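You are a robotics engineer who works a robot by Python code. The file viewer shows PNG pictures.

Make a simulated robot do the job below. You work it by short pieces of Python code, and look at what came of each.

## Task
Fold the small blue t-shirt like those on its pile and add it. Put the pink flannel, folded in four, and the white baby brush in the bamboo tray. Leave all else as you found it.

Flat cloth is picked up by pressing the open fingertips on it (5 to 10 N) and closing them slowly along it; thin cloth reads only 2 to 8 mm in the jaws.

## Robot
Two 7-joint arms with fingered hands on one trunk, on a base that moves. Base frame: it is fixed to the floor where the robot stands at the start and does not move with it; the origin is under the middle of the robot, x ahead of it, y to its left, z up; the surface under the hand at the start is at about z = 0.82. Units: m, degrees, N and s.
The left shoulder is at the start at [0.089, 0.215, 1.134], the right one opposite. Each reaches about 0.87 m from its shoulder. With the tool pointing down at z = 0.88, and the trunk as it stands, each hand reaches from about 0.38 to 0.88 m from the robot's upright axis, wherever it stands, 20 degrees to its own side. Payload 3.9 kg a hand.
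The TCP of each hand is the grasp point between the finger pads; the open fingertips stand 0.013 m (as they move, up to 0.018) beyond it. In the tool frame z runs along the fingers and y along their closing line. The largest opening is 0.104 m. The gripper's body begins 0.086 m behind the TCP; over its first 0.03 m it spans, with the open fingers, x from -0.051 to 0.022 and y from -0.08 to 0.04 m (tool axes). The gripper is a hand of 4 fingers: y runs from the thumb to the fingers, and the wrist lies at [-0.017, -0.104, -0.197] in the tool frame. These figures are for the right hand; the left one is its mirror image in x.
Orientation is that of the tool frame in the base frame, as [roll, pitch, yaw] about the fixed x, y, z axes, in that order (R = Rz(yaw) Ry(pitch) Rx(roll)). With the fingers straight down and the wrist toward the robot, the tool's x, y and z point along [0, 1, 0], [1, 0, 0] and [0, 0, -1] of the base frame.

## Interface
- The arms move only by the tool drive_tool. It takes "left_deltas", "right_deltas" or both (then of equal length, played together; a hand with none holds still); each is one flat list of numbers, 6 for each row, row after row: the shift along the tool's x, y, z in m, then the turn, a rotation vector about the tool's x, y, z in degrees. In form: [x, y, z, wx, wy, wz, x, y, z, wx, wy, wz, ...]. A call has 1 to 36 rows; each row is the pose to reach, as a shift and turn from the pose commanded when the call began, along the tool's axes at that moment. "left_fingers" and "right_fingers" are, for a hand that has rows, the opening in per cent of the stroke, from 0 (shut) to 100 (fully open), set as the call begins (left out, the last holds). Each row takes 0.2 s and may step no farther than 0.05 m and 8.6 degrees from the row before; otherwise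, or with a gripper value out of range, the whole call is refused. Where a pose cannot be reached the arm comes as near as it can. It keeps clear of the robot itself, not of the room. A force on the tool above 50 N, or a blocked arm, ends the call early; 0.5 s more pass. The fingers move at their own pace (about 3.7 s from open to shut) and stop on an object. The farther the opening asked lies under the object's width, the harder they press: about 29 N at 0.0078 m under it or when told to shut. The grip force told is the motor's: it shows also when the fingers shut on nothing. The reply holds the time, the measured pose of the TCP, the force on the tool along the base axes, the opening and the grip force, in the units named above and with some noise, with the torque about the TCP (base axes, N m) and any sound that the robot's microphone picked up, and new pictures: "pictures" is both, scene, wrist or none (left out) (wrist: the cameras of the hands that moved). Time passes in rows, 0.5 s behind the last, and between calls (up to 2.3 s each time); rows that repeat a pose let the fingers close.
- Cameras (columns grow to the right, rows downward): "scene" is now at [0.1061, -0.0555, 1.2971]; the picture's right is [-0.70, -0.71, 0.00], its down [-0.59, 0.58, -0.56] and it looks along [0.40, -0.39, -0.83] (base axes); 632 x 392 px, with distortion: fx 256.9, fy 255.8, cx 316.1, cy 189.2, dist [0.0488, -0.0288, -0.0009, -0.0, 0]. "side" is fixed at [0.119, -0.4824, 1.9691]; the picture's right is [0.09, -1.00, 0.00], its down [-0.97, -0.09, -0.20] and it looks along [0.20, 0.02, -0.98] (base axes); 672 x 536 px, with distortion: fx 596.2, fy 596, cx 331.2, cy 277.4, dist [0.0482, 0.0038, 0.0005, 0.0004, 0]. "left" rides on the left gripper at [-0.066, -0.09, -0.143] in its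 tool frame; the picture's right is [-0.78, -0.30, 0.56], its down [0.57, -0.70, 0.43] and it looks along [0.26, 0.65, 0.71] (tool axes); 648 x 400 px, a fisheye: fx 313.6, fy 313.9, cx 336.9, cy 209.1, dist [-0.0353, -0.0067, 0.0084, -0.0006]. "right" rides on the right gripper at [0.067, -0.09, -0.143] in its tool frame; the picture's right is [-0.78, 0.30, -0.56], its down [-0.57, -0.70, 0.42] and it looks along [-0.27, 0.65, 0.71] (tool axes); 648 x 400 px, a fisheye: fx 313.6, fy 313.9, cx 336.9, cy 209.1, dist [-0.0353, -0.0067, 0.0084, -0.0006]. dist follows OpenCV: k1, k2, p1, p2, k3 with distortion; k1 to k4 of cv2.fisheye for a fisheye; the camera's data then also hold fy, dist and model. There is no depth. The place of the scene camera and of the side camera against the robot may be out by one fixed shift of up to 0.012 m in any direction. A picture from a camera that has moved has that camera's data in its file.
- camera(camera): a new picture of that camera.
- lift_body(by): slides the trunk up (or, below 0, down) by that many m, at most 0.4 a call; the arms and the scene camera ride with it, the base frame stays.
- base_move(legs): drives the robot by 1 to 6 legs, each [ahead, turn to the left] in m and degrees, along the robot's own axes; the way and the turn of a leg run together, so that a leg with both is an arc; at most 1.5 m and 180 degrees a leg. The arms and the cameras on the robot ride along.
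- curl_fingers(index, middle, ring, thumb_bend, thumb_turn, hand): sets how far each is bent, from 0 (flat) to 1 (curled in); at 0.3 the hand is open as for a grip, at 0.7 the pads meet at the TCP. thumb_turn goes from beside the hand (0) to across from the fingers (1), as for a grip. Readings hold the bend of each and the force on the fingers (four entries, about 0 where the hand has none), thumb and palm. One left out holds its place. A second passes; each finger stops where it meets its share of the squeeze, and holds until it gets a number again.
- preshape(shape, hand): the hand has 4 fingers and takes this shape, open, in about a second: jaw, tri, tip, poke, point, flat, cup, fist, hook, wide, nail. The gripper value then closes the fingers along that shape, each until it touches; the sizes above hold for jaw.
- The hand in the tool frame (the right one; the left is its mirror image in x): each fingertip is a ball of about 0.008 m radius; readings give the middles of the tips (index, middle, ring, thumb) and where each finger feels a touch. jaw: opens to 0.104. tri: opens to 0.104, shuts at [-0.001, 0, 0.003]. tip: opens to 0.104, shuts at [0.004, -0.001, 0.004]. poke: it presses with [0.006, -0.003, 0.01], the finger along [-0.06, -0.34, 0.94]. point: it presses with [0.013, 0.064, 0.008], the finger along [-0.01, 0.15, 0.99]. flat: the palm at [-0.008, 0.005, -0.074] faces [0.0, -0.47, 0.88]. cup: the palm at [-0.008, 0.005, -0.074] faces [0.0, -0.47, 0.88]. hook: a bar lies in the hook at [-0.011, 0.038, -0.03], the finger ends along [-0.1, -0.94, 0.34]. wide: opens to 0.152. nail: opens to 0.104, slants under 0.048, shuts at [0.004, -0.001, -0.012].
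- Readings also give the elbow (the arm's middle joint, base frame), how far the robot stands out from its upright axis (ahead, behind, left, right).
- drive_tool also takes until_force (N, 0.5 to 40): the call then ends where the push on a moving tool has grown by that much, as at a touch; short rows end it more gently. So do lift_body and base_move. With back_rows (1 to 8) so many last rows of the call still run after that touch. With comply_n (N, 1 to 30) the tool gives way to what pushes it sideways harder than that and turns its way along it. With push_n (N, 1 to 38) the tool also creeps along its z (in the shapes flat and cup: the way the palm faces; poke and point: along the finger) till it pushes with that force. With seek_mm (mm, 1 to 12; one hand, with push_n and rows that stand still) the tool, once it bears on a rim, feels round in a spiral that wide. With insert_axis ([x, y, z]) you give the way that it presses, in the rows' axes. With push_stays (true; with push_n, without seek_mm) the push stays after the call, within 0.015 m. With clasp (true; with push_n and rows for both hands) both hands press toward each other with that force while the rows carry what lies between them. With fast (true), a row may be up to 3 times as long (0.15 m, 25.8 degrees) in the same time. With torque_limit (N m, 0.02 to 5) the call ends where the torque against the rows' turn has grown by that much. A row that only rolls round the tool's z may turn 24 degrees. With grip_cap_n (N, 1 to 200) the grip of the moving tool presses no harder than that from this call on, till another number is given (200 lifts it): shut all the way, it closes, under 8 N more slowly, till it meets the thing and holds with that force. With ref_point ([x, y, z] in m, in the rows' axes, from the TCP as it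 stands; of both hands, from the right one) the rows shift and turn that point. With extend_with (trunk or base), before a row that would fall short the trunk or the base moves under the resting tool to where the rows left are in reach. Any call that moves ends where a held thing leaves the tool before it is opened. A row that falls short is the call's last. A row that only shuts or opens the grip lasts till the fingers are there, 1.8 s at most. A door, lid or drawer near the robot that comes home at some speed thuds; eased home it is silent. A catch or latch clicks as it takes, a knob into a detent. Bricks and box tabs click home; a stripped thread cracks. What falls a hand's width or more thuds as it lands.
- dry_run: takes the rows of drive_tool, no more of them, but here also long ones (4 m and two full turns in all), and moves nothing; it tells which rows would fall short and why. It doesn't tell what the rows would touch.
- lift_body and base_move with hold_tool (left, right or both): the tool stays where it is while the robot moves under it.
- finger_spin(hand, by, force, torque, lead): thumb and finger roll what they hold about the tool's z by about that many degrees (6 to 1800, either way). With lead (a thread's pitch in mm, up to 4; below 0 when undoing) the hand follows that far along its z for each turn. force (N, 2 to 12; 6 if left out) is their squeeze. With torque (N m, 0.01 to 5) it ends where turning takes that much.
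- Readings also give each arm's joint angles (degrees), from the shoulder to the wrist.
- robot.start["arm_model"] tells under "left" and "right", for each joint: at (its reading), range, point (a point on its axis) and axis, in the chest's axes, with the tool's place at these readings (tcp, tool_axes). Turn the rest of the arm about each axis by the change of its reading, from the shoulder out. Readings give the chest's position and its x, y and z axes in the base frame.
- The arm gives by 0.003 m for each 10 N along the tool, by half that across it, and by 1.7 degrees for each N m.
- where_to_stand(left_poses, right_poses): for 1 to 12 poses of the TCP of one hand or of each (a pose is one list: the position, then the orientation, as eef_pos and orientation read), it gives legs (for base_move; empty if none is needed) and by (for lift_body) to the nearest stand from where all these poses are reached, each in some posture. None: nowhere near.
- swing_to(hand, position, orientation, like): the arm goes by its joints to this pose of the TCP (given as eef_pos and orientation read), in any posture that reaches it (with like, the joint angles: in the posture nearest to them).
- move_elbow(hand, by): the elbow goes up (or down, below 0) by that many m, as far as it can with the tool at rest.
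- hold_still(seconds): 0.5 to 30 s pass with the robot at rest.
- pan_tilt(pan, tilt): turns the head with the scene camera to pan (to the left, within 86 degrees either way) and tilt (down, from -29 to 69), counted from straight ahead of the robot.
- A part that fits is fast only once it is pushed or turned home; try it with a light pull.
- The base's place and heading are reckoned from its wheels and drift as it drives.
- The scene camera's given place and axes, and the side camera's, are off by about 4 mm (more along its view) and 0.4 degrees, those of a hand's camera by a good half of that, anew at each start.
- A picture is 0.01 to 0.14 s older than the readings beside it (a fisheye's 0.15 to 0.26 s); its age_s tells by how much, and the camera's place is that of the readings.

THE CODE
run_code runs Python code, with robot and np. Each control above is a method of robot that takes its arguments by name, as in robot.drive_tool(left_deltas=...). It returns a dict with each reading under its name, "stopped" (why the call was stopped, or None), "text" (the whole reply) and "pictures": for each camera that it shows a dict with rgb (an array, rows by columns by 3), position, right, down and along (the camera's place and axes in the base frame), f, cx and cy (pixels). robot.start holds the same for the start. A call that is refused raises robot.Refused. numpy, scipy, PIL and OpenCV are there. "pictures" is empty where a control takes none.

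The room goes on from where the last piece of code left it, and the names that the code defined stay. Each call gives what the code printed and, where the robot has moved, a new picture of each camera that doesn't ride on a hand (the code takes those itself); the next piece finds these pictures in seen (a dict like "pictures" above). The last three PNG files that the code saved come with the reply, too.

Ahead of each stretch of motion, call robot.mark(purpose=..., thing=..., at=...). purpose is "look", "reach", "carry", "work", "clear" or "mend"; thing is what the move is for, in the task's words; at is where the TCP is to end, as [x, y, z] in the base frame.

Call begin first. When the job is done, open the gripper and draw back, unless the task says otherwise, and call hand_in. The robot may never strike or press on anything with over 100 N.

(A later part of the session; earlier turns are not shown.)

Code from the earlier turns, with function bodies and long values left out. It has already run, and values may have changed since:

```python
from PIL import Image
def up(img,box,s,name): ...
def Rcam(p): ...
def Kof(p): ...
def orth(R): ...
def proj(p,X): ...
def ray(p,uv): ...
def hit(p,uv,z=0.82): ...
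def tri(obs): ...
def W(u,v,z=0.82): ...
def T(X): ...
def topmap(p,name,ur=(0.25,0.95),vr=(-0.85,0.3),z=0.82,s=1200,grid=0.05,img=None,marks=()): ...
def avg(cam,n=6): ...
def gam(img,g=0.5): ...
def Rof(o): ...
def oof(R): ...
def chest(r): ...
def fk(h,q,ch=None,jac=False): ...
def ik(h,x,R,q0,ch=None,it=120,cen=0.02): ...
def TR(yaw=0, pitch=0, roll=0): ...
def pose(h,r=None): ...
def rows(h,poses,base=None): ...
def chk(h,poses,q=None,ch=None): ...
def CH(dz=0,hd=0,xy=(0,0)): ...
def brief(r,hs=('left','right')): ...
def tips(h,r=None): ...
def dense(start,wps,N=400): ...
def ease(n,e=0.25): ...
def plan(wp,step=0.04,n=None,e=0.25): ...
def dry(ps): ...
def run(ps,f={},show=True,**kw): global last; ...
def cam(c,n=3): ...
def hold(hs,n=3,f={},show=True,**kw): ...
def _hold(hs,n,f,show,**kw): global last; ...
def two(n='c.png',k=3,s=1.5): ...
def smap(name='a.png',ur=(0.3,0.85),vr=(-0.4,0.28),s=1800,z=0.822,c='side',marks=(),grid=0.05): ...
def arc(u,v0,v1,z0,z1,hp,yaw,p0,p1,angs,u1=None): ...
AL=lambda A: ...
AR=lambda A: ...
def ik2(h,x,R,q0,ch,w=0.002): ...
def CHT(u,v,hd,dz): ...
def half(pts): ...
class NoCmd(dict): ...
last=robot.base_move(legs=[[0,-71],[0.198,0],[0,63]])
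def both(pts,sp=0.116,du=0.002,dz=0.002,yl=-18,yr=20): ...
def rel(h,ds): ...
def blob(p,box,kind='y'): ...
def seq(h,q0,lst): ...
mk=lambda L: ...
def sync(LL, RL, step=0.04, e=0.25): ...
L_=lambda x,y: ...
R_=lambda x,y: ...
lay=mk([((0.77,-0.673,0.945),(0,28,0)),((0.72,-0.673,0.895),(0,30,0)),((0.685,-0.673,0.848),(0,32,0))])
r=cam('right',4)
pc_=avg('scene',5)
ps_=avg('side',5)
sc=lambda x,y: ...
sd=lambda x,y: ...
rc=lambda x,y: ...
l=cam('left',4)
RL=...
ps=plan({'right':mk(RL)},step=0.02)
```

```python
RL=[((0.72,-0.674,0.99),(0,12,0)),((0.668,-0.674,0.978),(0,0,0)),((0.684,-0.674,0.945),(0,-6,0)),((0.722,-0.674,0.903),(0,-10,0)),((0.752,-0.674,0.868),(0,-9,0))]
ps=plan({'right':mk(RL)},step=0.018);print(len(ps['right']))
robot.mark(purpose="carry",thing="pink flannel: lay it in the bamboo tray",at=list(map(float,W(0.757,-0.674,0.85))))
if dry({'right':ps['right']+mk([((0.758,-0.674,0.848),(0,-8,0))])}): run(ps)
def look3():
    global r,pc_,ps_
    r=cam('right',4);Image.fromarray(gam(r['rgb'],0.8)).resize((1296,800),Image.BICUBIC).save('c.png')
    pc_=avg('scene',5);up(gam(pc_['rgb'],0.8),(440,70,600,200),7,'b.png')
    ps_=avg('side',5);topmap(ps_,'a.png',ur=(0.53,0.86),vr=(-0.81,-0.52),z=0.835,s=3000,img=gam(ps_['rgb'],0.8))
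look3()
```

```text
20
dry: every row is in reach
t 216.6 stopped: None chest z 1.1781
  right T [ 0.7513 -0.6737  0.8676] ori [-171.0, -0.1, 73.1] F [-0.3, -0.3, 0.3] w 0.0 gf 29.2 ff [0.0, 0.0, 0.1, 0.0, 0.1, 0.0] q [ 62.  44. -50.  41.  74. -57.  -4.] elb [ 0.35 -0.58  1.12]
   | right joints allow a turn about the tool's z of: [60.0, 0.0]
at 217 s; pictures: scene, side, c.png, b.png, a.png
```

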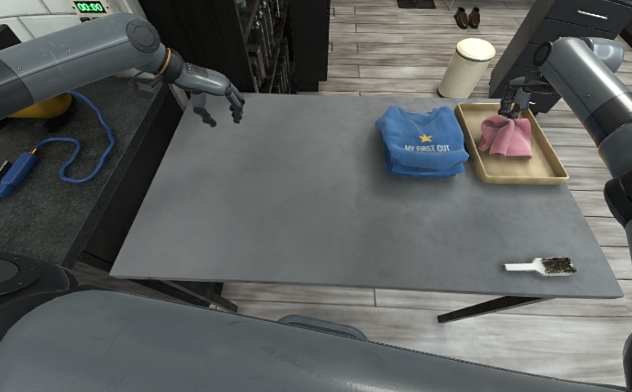

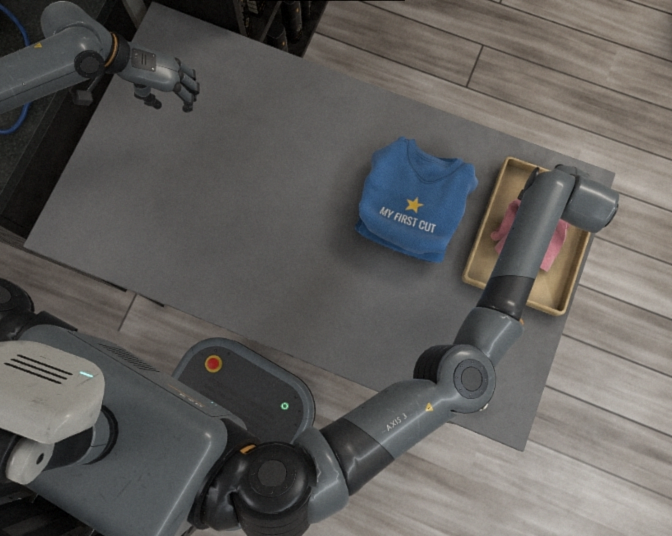

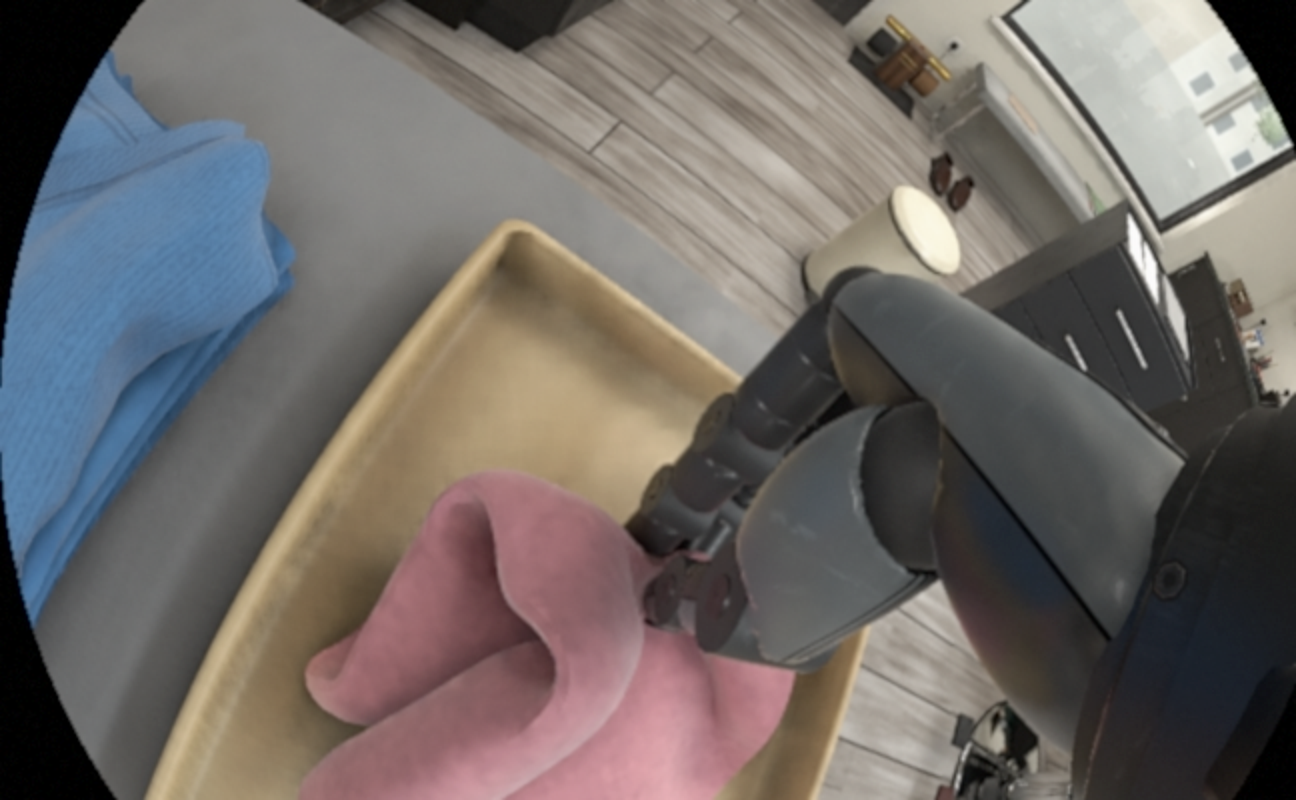

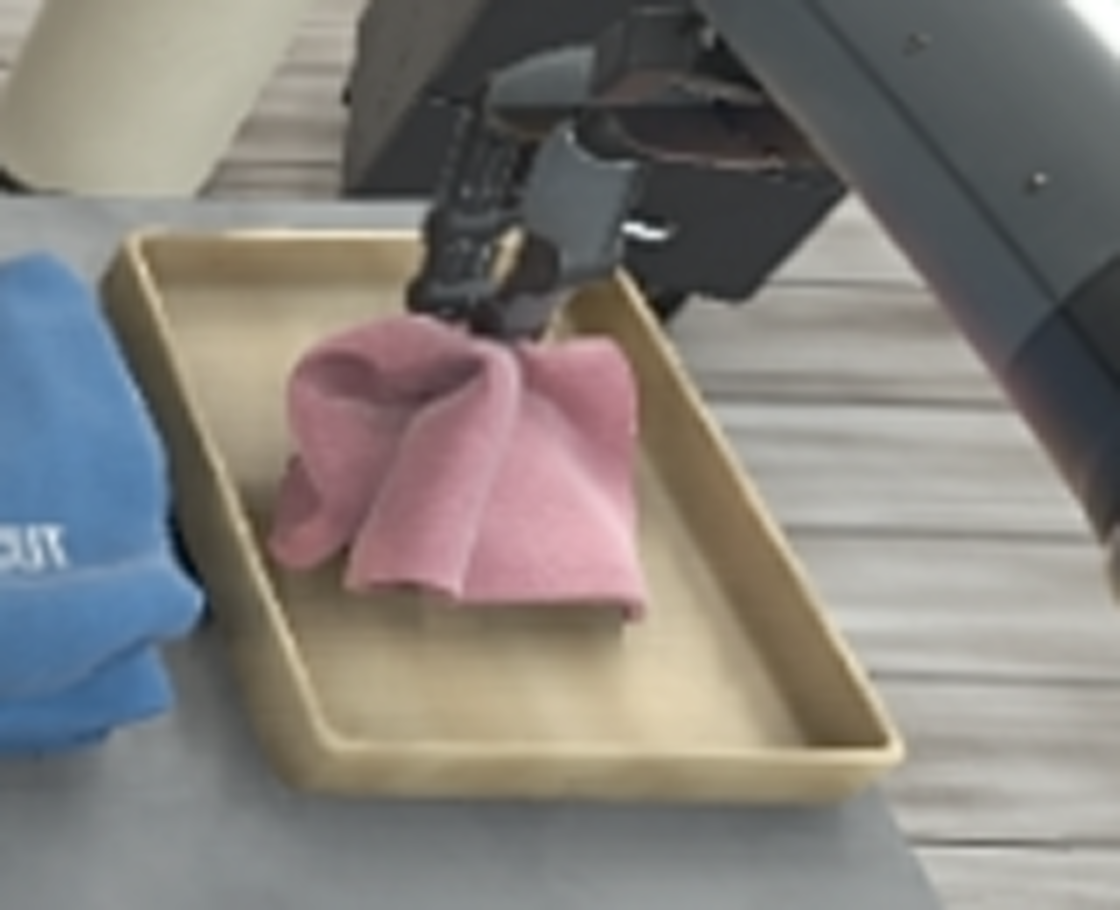

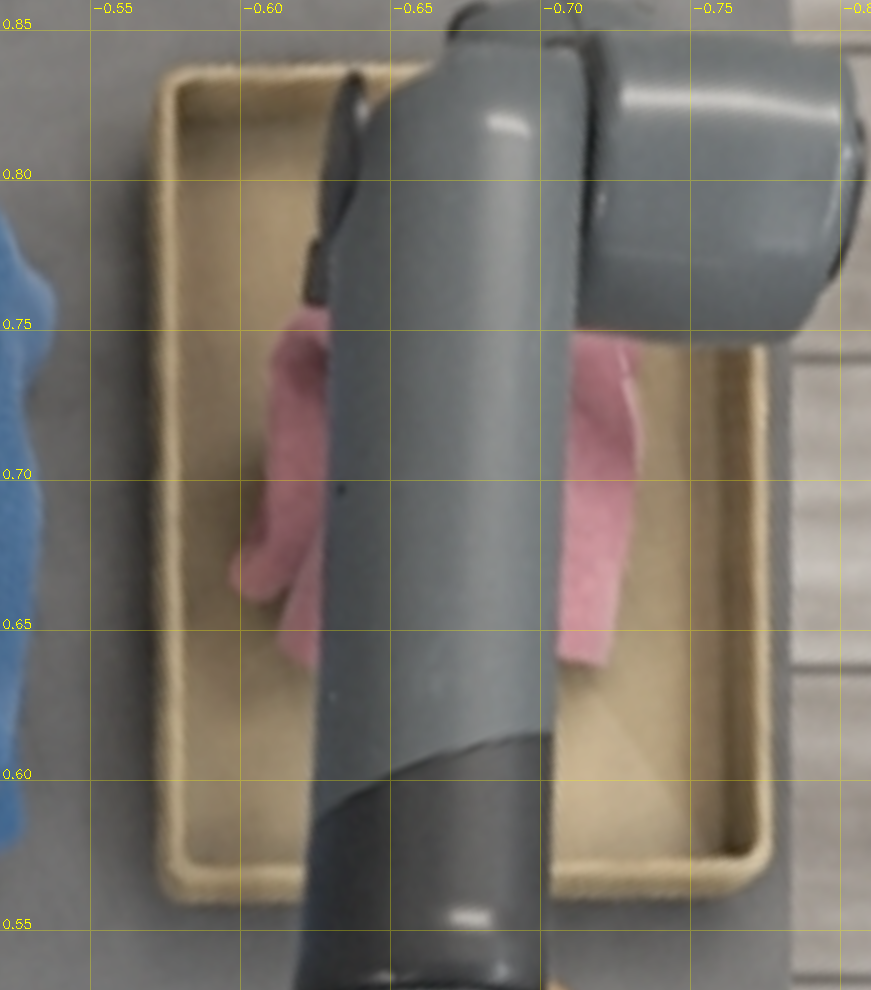

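```python
ps=plan({'right':mk([((0.772,-0.674,0.852),(0,-3,0))])},step=0.01)
if dry(ps): run(ps,until_force=4)
robot.mark(purpose="clear",thing="pink flannel",at=list(map(float,W(0.785,-0.674,0.92))))
hold(('right',),6,{'right':36})
look3()
```

```text
dry: every row is in reach
t 218.3 stopped: None chest z 1.178
  right T [ 0.7721 -0.6745  0.8534] ori [-176.8, 0.0, 73.2] F [-1.0, 0.2, 2.2] w 0.0 gf 28.9 ff [0.1, 0.1, 0.1, 0.0, 0.0, 0.0] q [ 62.  41. -49.  35.  74. -50.  -8.] elb [ 0.35 -0.57  1.11]
   | right joints allow a turn about the tool's z of: [60.0, 0.0]
t 221.0 stopped: None chest z 1.178
  right T [ 0.7718 -0.6745  0.8514] ori [-176.7, 0.0, 73.2] F [-0.9, 0.4, 1.5] w 0.0384 gf 0.0 ff [0.0, 0.0, 0.1, 0.1, 0.0, 0.1] q [ 62.  41. -49.  34.  74. -50.  -8.] elb [ 0.35 -0.57  1.11]
   | left_mean force: [0.16, -0.61, 0.08]
   | right_mean force: [-0.57, -0.07, 1.23]
   | right joints allow a turn about the tool's z of: [60.0, 0.0]
at 221 s; pictures: scene, side, c.png, b.png, a.png
```

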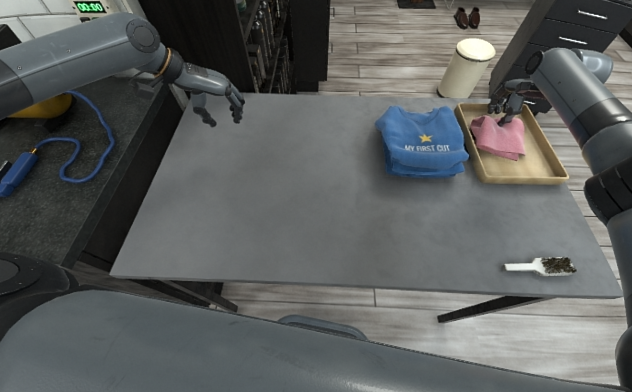

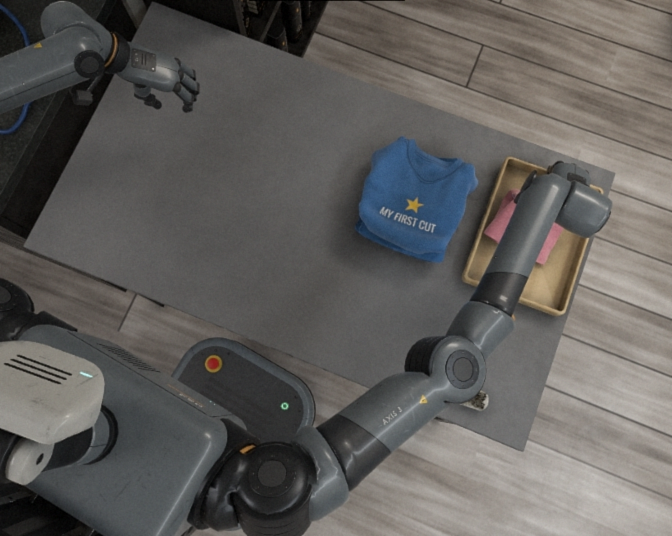

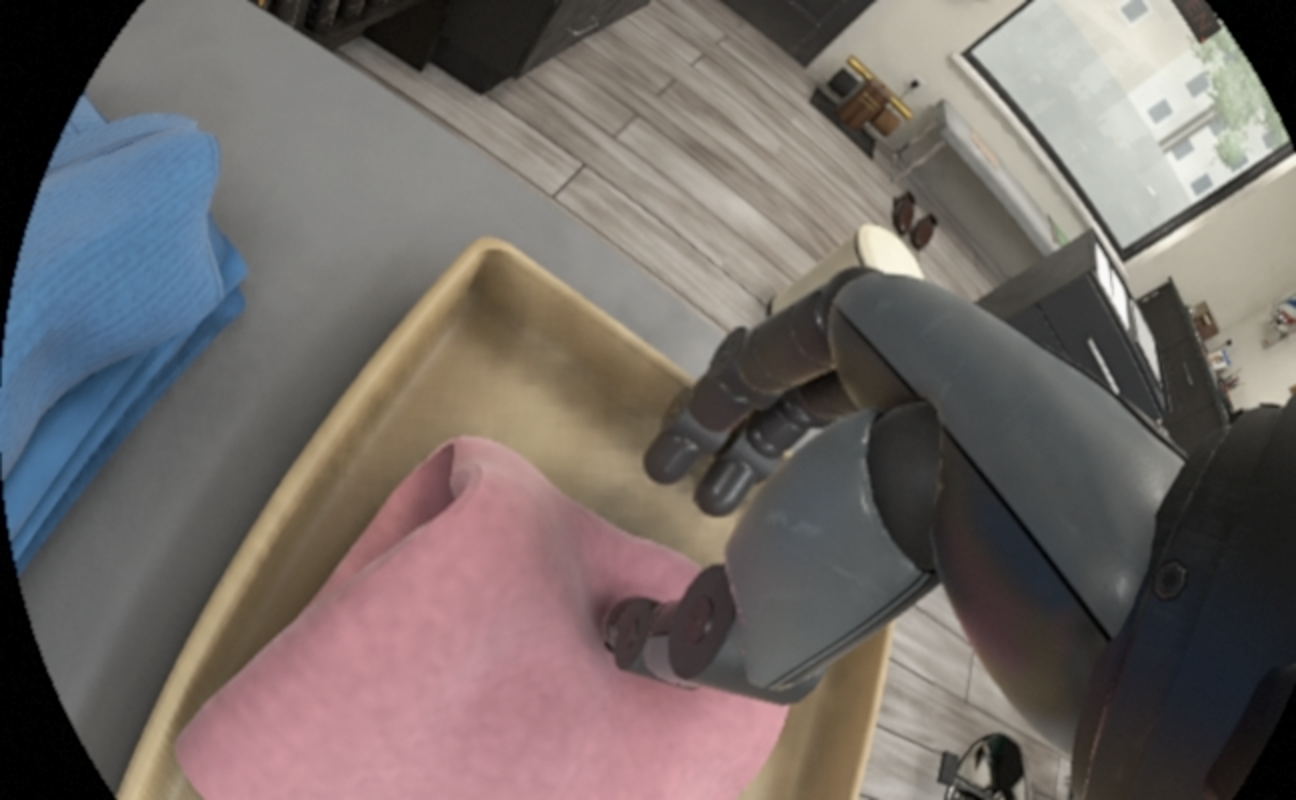

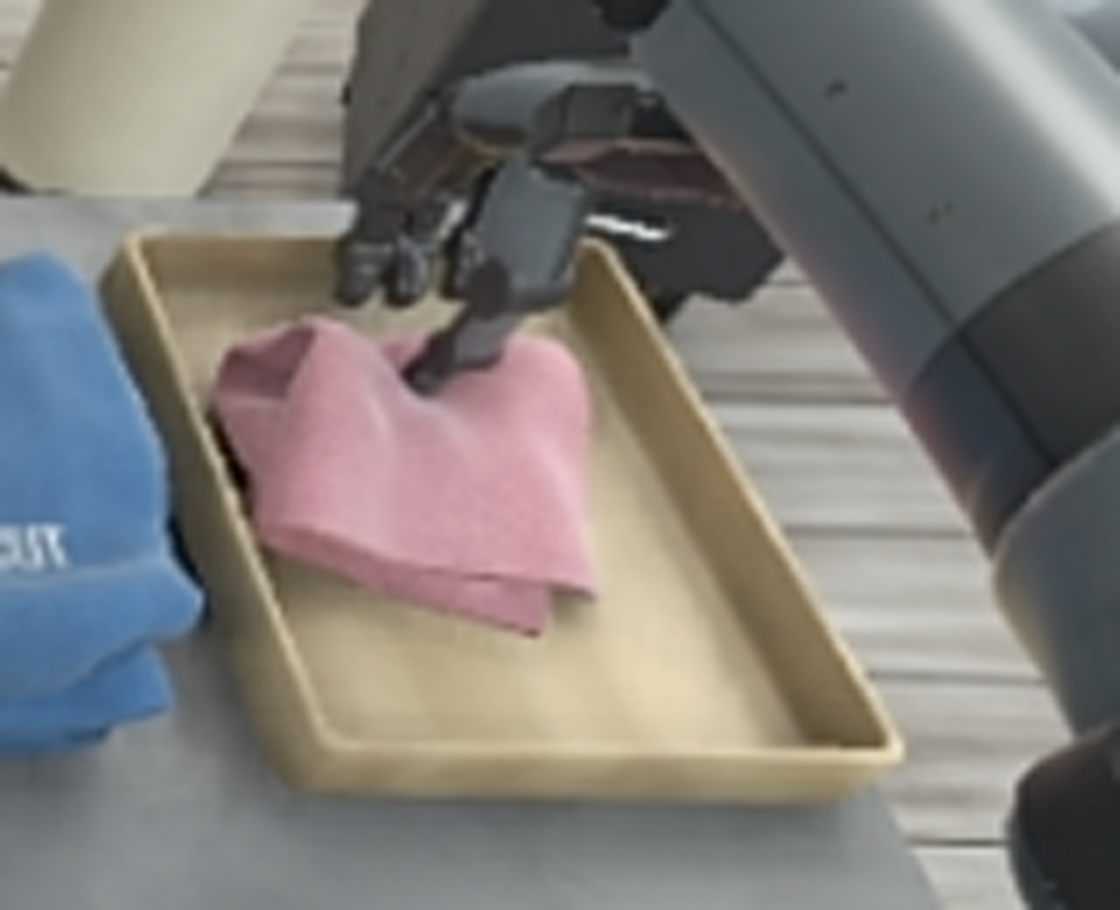

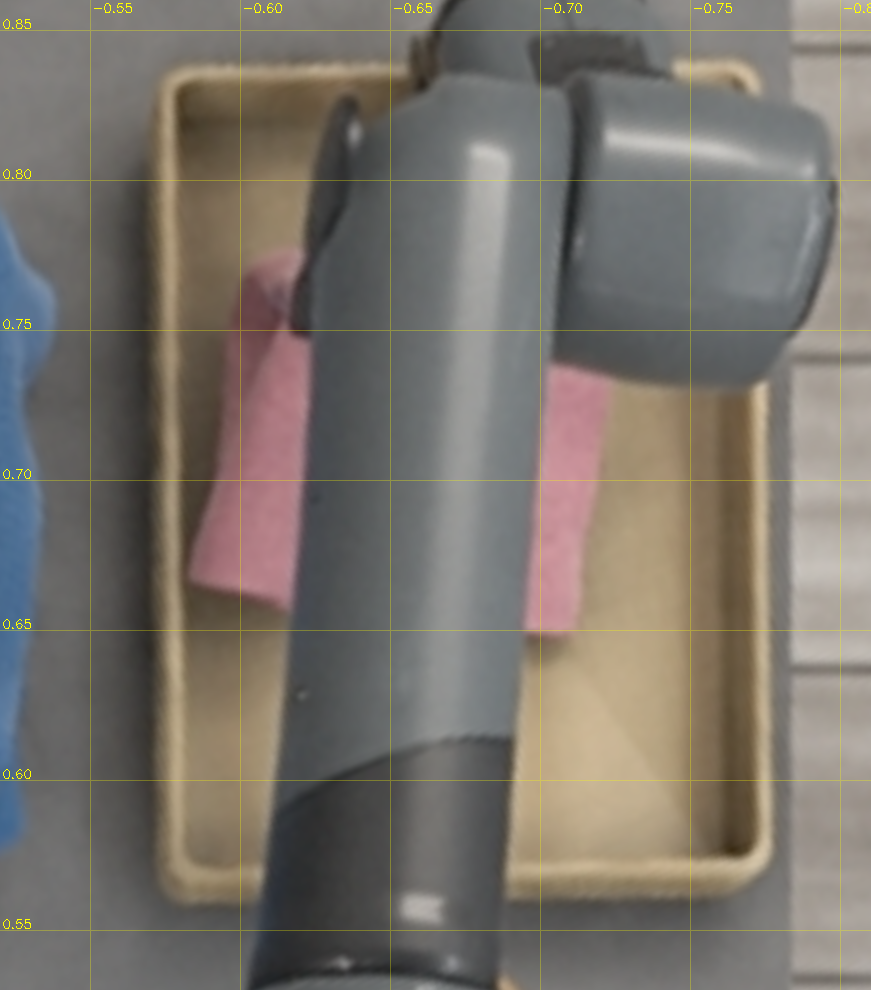

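```python
ch=chest(last)
RL=[((0.77,-0.674,0.89),(0,0,0)),((0.70,-0.668,0.935),(0,2,0)),((0.52,-0.635,0.935),(0,-3,0)),((0.39,-0.605,0.91),(0,-10,0)),((0.357,-0.60,0.875),(0,-12,0)),((0.355,-0.60,0.835),(0,-12,0))]
seq('right',np.array(last['right_joint angles']),RL)
dry({'right':mk(RL)})
pc_=avg('scene',8);up(gam(pc_['rgb'],1.0),(490,245,590,290),11,'b.png')
topmap(pc_,'a.png',ur=(0.31,0.41),vr=(-0.73,-0.54),z=0.832,s=5500,grid=0.02)
```

```text
right (0.77, -0.674, 0.89) (0, 0, 0) [ 58.  49. -47.  50.  71. -50.   0.] err 0.0000 0.0 elb [ 0.33 -0.6   1.11]
right (0.7, -0.668, 0.935) (0, 2, 0) [ 44.  68. -41.  84.  68. -52.  16.] err 0.0000 0.0 elb [ 0.24 -0.67  1.12]
right (0.52, -0.635, 0.935) (0, -3, 0) [ 30. 109. -50. 125.  73. -34.  37.] err 0.0000 0.0 elb [ 0.1  -0.69  1.26]
right (0.39, -0.605, 0.91) (0, -10, 0) [  0. 141. -45. 141.  39.  -5.  78.] err 0.0002 0.0 elb [ 0.1  -0.61  1.39]
right (0.357, -0.6, 0.875) (0, -12, 0) [  2. 135. -54. 141.  20.  -7.  88.] err 0.0000 0.0 elb [ 0.09 -0.63  1.37]
right (0.355, -0.6, 0.835) (0, -12, 0) [  0. 125. -55. 137.  16. -13.  87.] err 0.0000 0.0 elb [ 0.09 -0.66  1.33]
dry: every row is in reach
at 221 s; pictures: scene, side, b.png, a.png
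```

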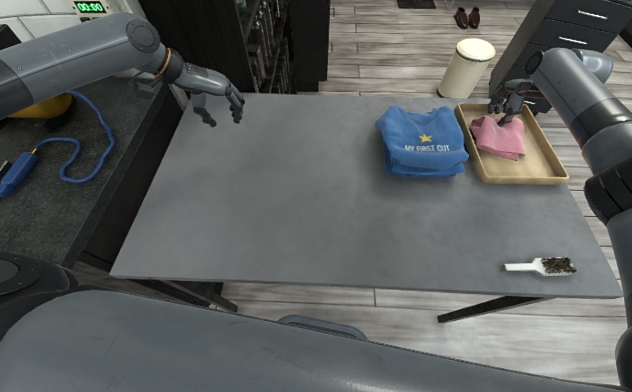

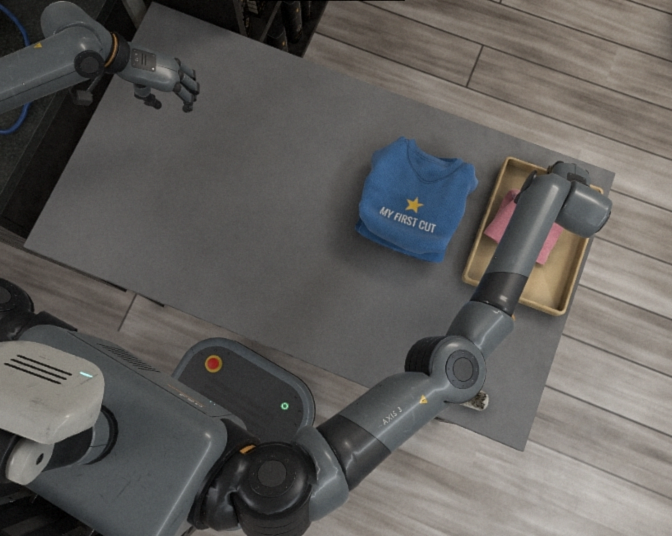

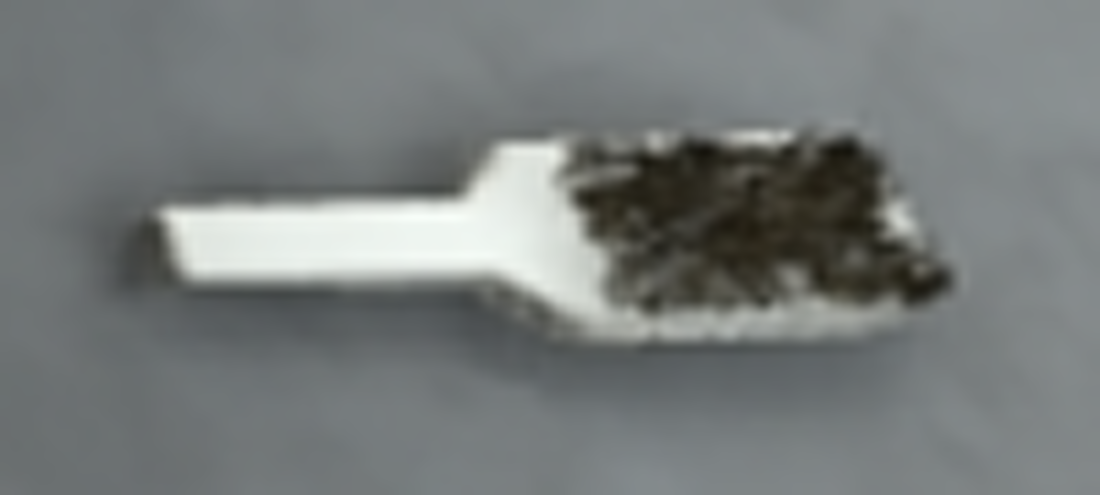

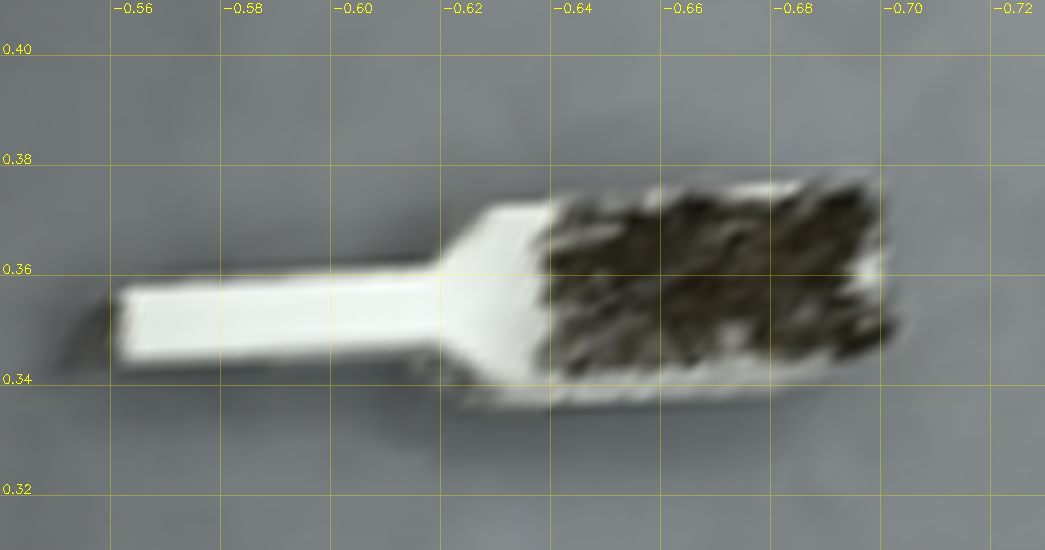

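```python
robot.mark(purpose="clear",thing="pink flannel",at=list(map(float,W(0.772,-0.674,0.945))))
last=robot.lift_body(by=0.095);brief(last)
ch=chest(last)
RL=[((0.62,-0.65,0.945),(1,0,0)),((0.45,-0.612,0.925),(3,-2,0)),((0.368,-0.596,0.895),(3,-3,0)),((0.355,-0.593,0.868),(3,-3,0))]
seq('right',np.array(last['right_joint angles']),RL+[((0.354,-0.593,0.834),(3,-3,0))])
ps=plan({'right':mk(RL)},step=0.045,e=0.3);print(len(ps['right']))
ok=dry({'right':ps['right']+mk([((0.354,-0.593,0.834),(3,-3,0))])})
look3()
```

```text
t 223.0 stopped: None chest z 1.2726
  left T [0.6497 0.0494 1.0242] ori [179.8, 0.2, 7.3] F [0.4, -0.6, 0.0] w 0.0384 gf 0.0 ff [0.0, 0.0, 0.0, 0.0, 0.0, 0.0] q [ 37.  87. -40. 108. 110. -53. -36.] elb [0.3  0.29 1.28]
  right T [ 0.7724 -0.674   0.9446] ori [-176.7, 0.0, 73.3] F [0.0, 0.0, 0.0] w 0.0375 gf 0.0 ff [0.1, 0.0, 0.0, 0.1, 0.1, 0.1] q [ 62.  41. -51.  35.  75. -49.  -8.] elb [ 0.35 -0.57  1.21]
right (0.62, -0.65, 0.945) (1, 0, 0) [ 25.  74. -39.  99.  60. -44.  24.] err 0.0000 0.0 elb [ 0.17 -0.69  1.2 ]
right (0.45, -0.612, 0.925) (3, -2, 0) [-27.  75.  -2. 128.  47. -44.  27.] err 0.0000 0.0 elb [ 0.01 -0.68  1.2 ]
right (0.368, -0.596, 0.895) (3, -3, 0) [-46.  67.   5. 135.  38. -41.  24.] err 0.0000 0.0 elb [-0.06 -0.65  1.2 ]
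right (0.355, -0.593, 0.868) (3, -3, 0) [-46.  64.   1. 133.  33. -38.  23.] err 0.0000 0.0 elb [-0.07 -0.64  1.19]
right (0.354, -0.593, 0.834) (3, -3, 0) [-43.  60.  -5. 128.  30. -36.  22.] err 0.0000 0.0 elb [-0.06 -0.63  1.17]
13
dry: every row is in reach
at 223 s; pictures: scene, side, c.png, b.png, a.png
```

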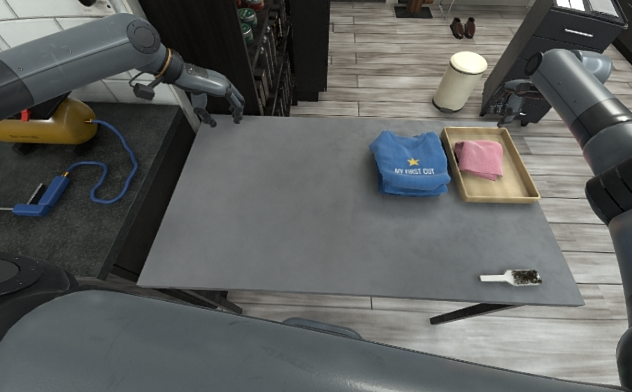

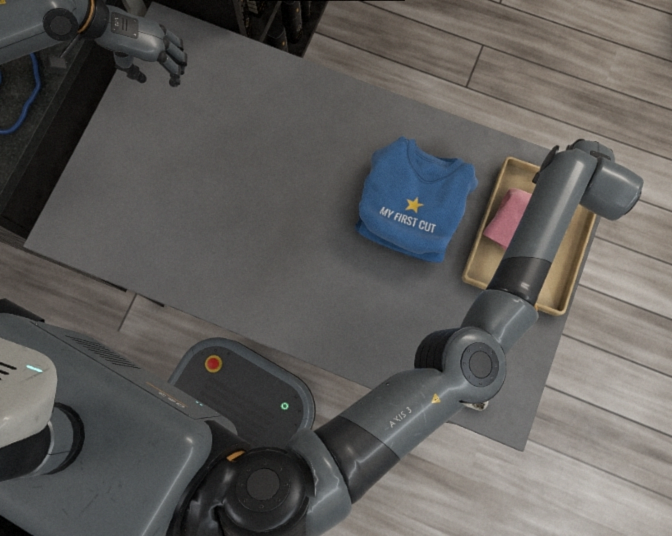

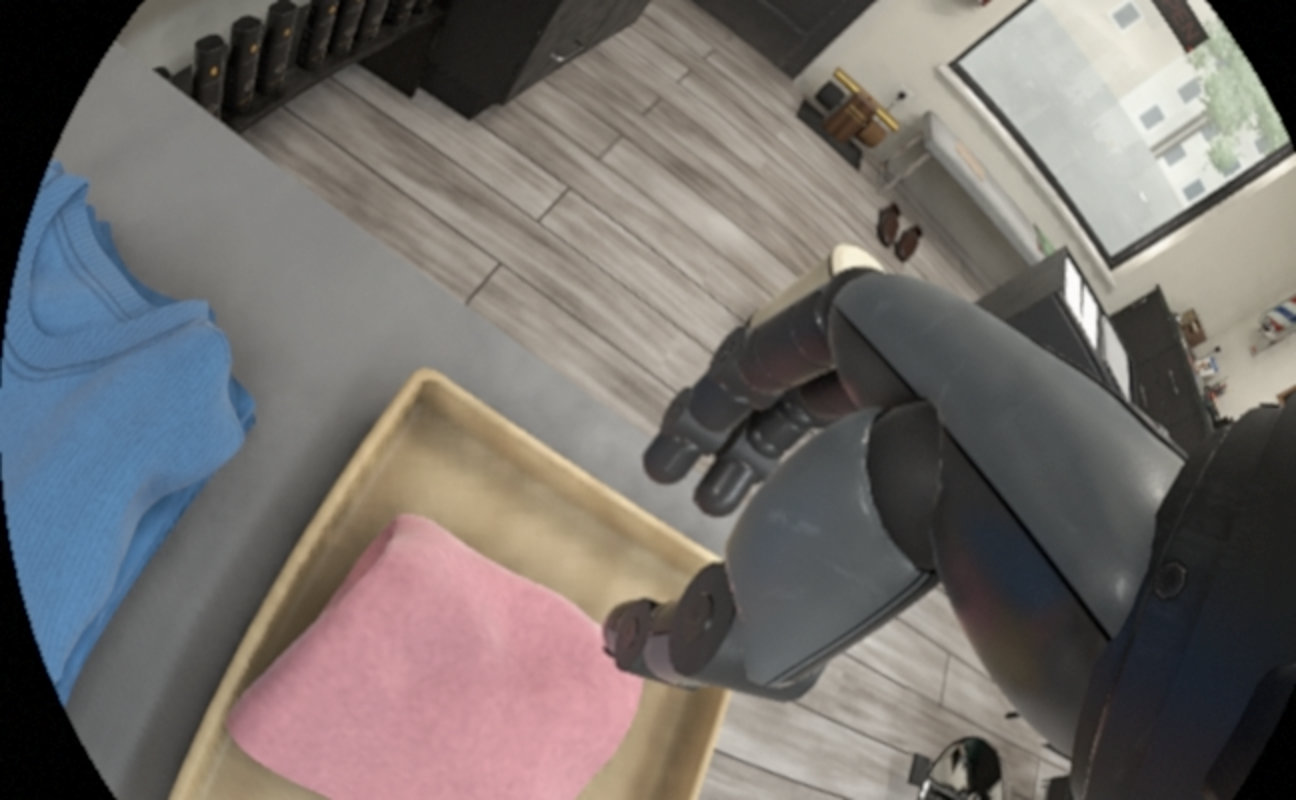

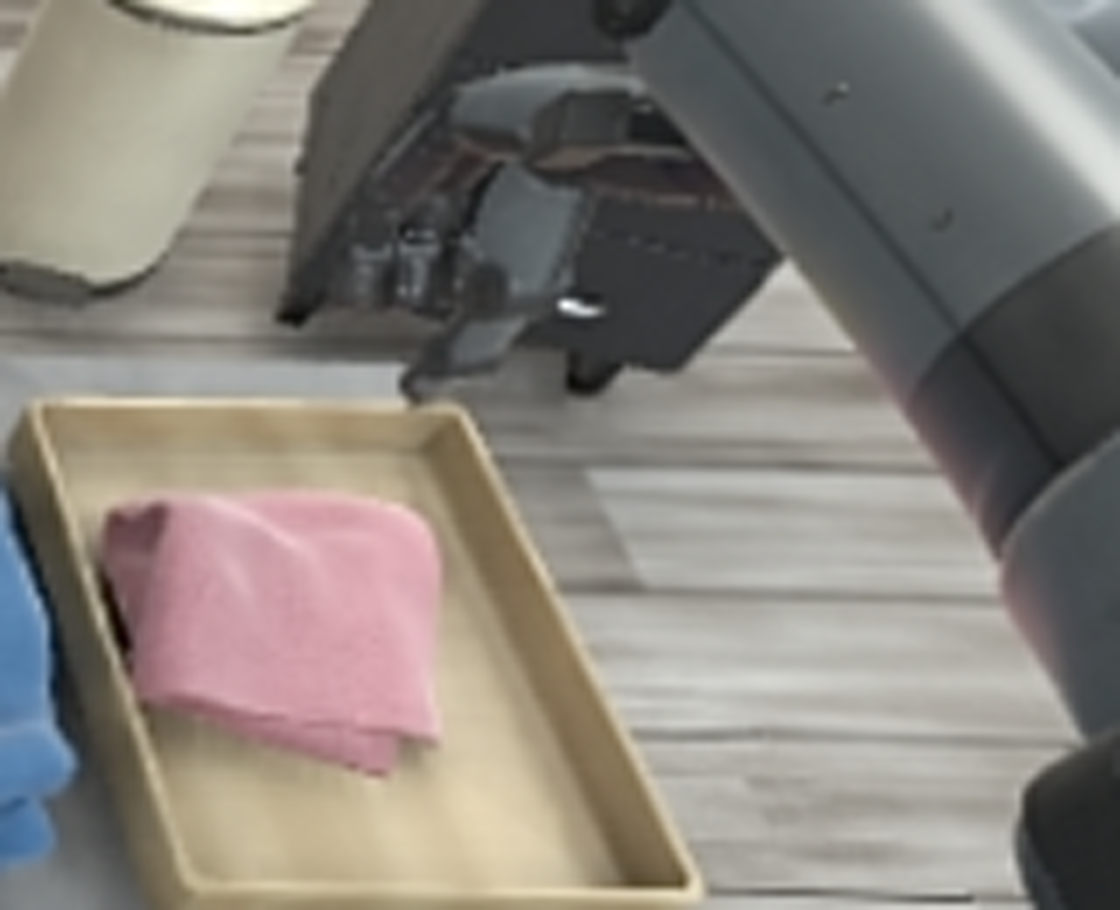

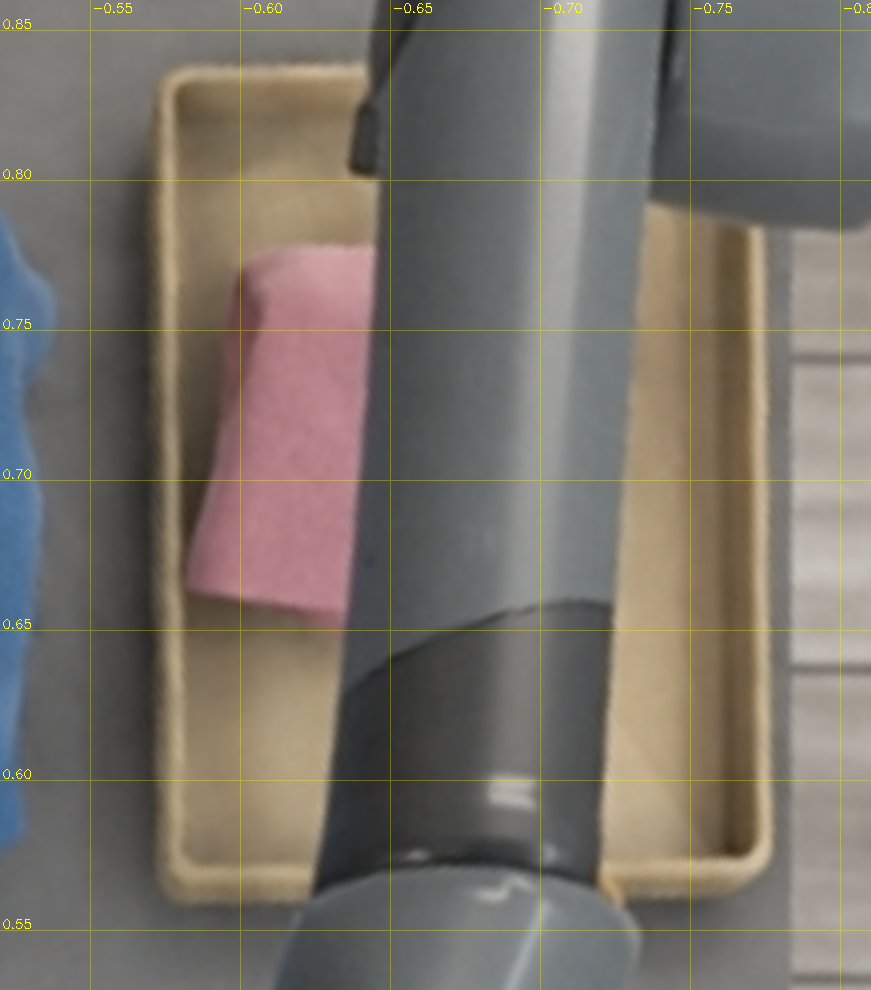

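```python
robot.mark(purpose="reach",thing="white baby brush",at=list(map(float,W(0.355,-0.593,0.868))))
run(ps)
r=cam('right',5);Image.fromarray(gam(r['rgb'],0.9)).resize((1296,800),Image.BICUBIC).save('c.png')
ps_=avg('side',6);pc_=avg('scene',6)
kw=dict(ur=(0.54,0.85),vr=(-0.79,-0.55),z=0.838,s=2400)
Image.fromarray(np.hstack([topmap(p,None,img=gam(p['rgb'],0.85),**kw) for p in (ps_,pc_)])).save('b.png')
topmap(r,'a.png',ur=(0.31,0.41),vr=(-0.73,-0.54),z=0.832,s=5500,grid=0.02,marks=tips('right'));print(np.round(tips('right'),4))
```

```text
t 226.3 stopped: None chest z 1.2742
  right T [ 0.3549 -0.5946  0.8669] ori [-177.6, 0.2, 76.6] F [-0.3, 0.0, -0.1] w 0.0375 gf 0.0 ff [0.0, 0.0, 0.0, 0.1, 0.0, 0.0] q [ -8. 110. -54. 121. -45. -12. 134.] elb [ 0.08 -0.69  1.35]
   | right joints allow a turn about the tool's z of: [130.0, 0.0]
[[ 0.3805 -0.5839  0.8615]
 [ 0.3828 -0.6036  0.8629]
 [ 0.3842 -0.6254  0.8659]
 [ 0.3266 -0.5965  0.8654]]
at 226 s; pictures: scene, side, c.png, b.png, a.png
```

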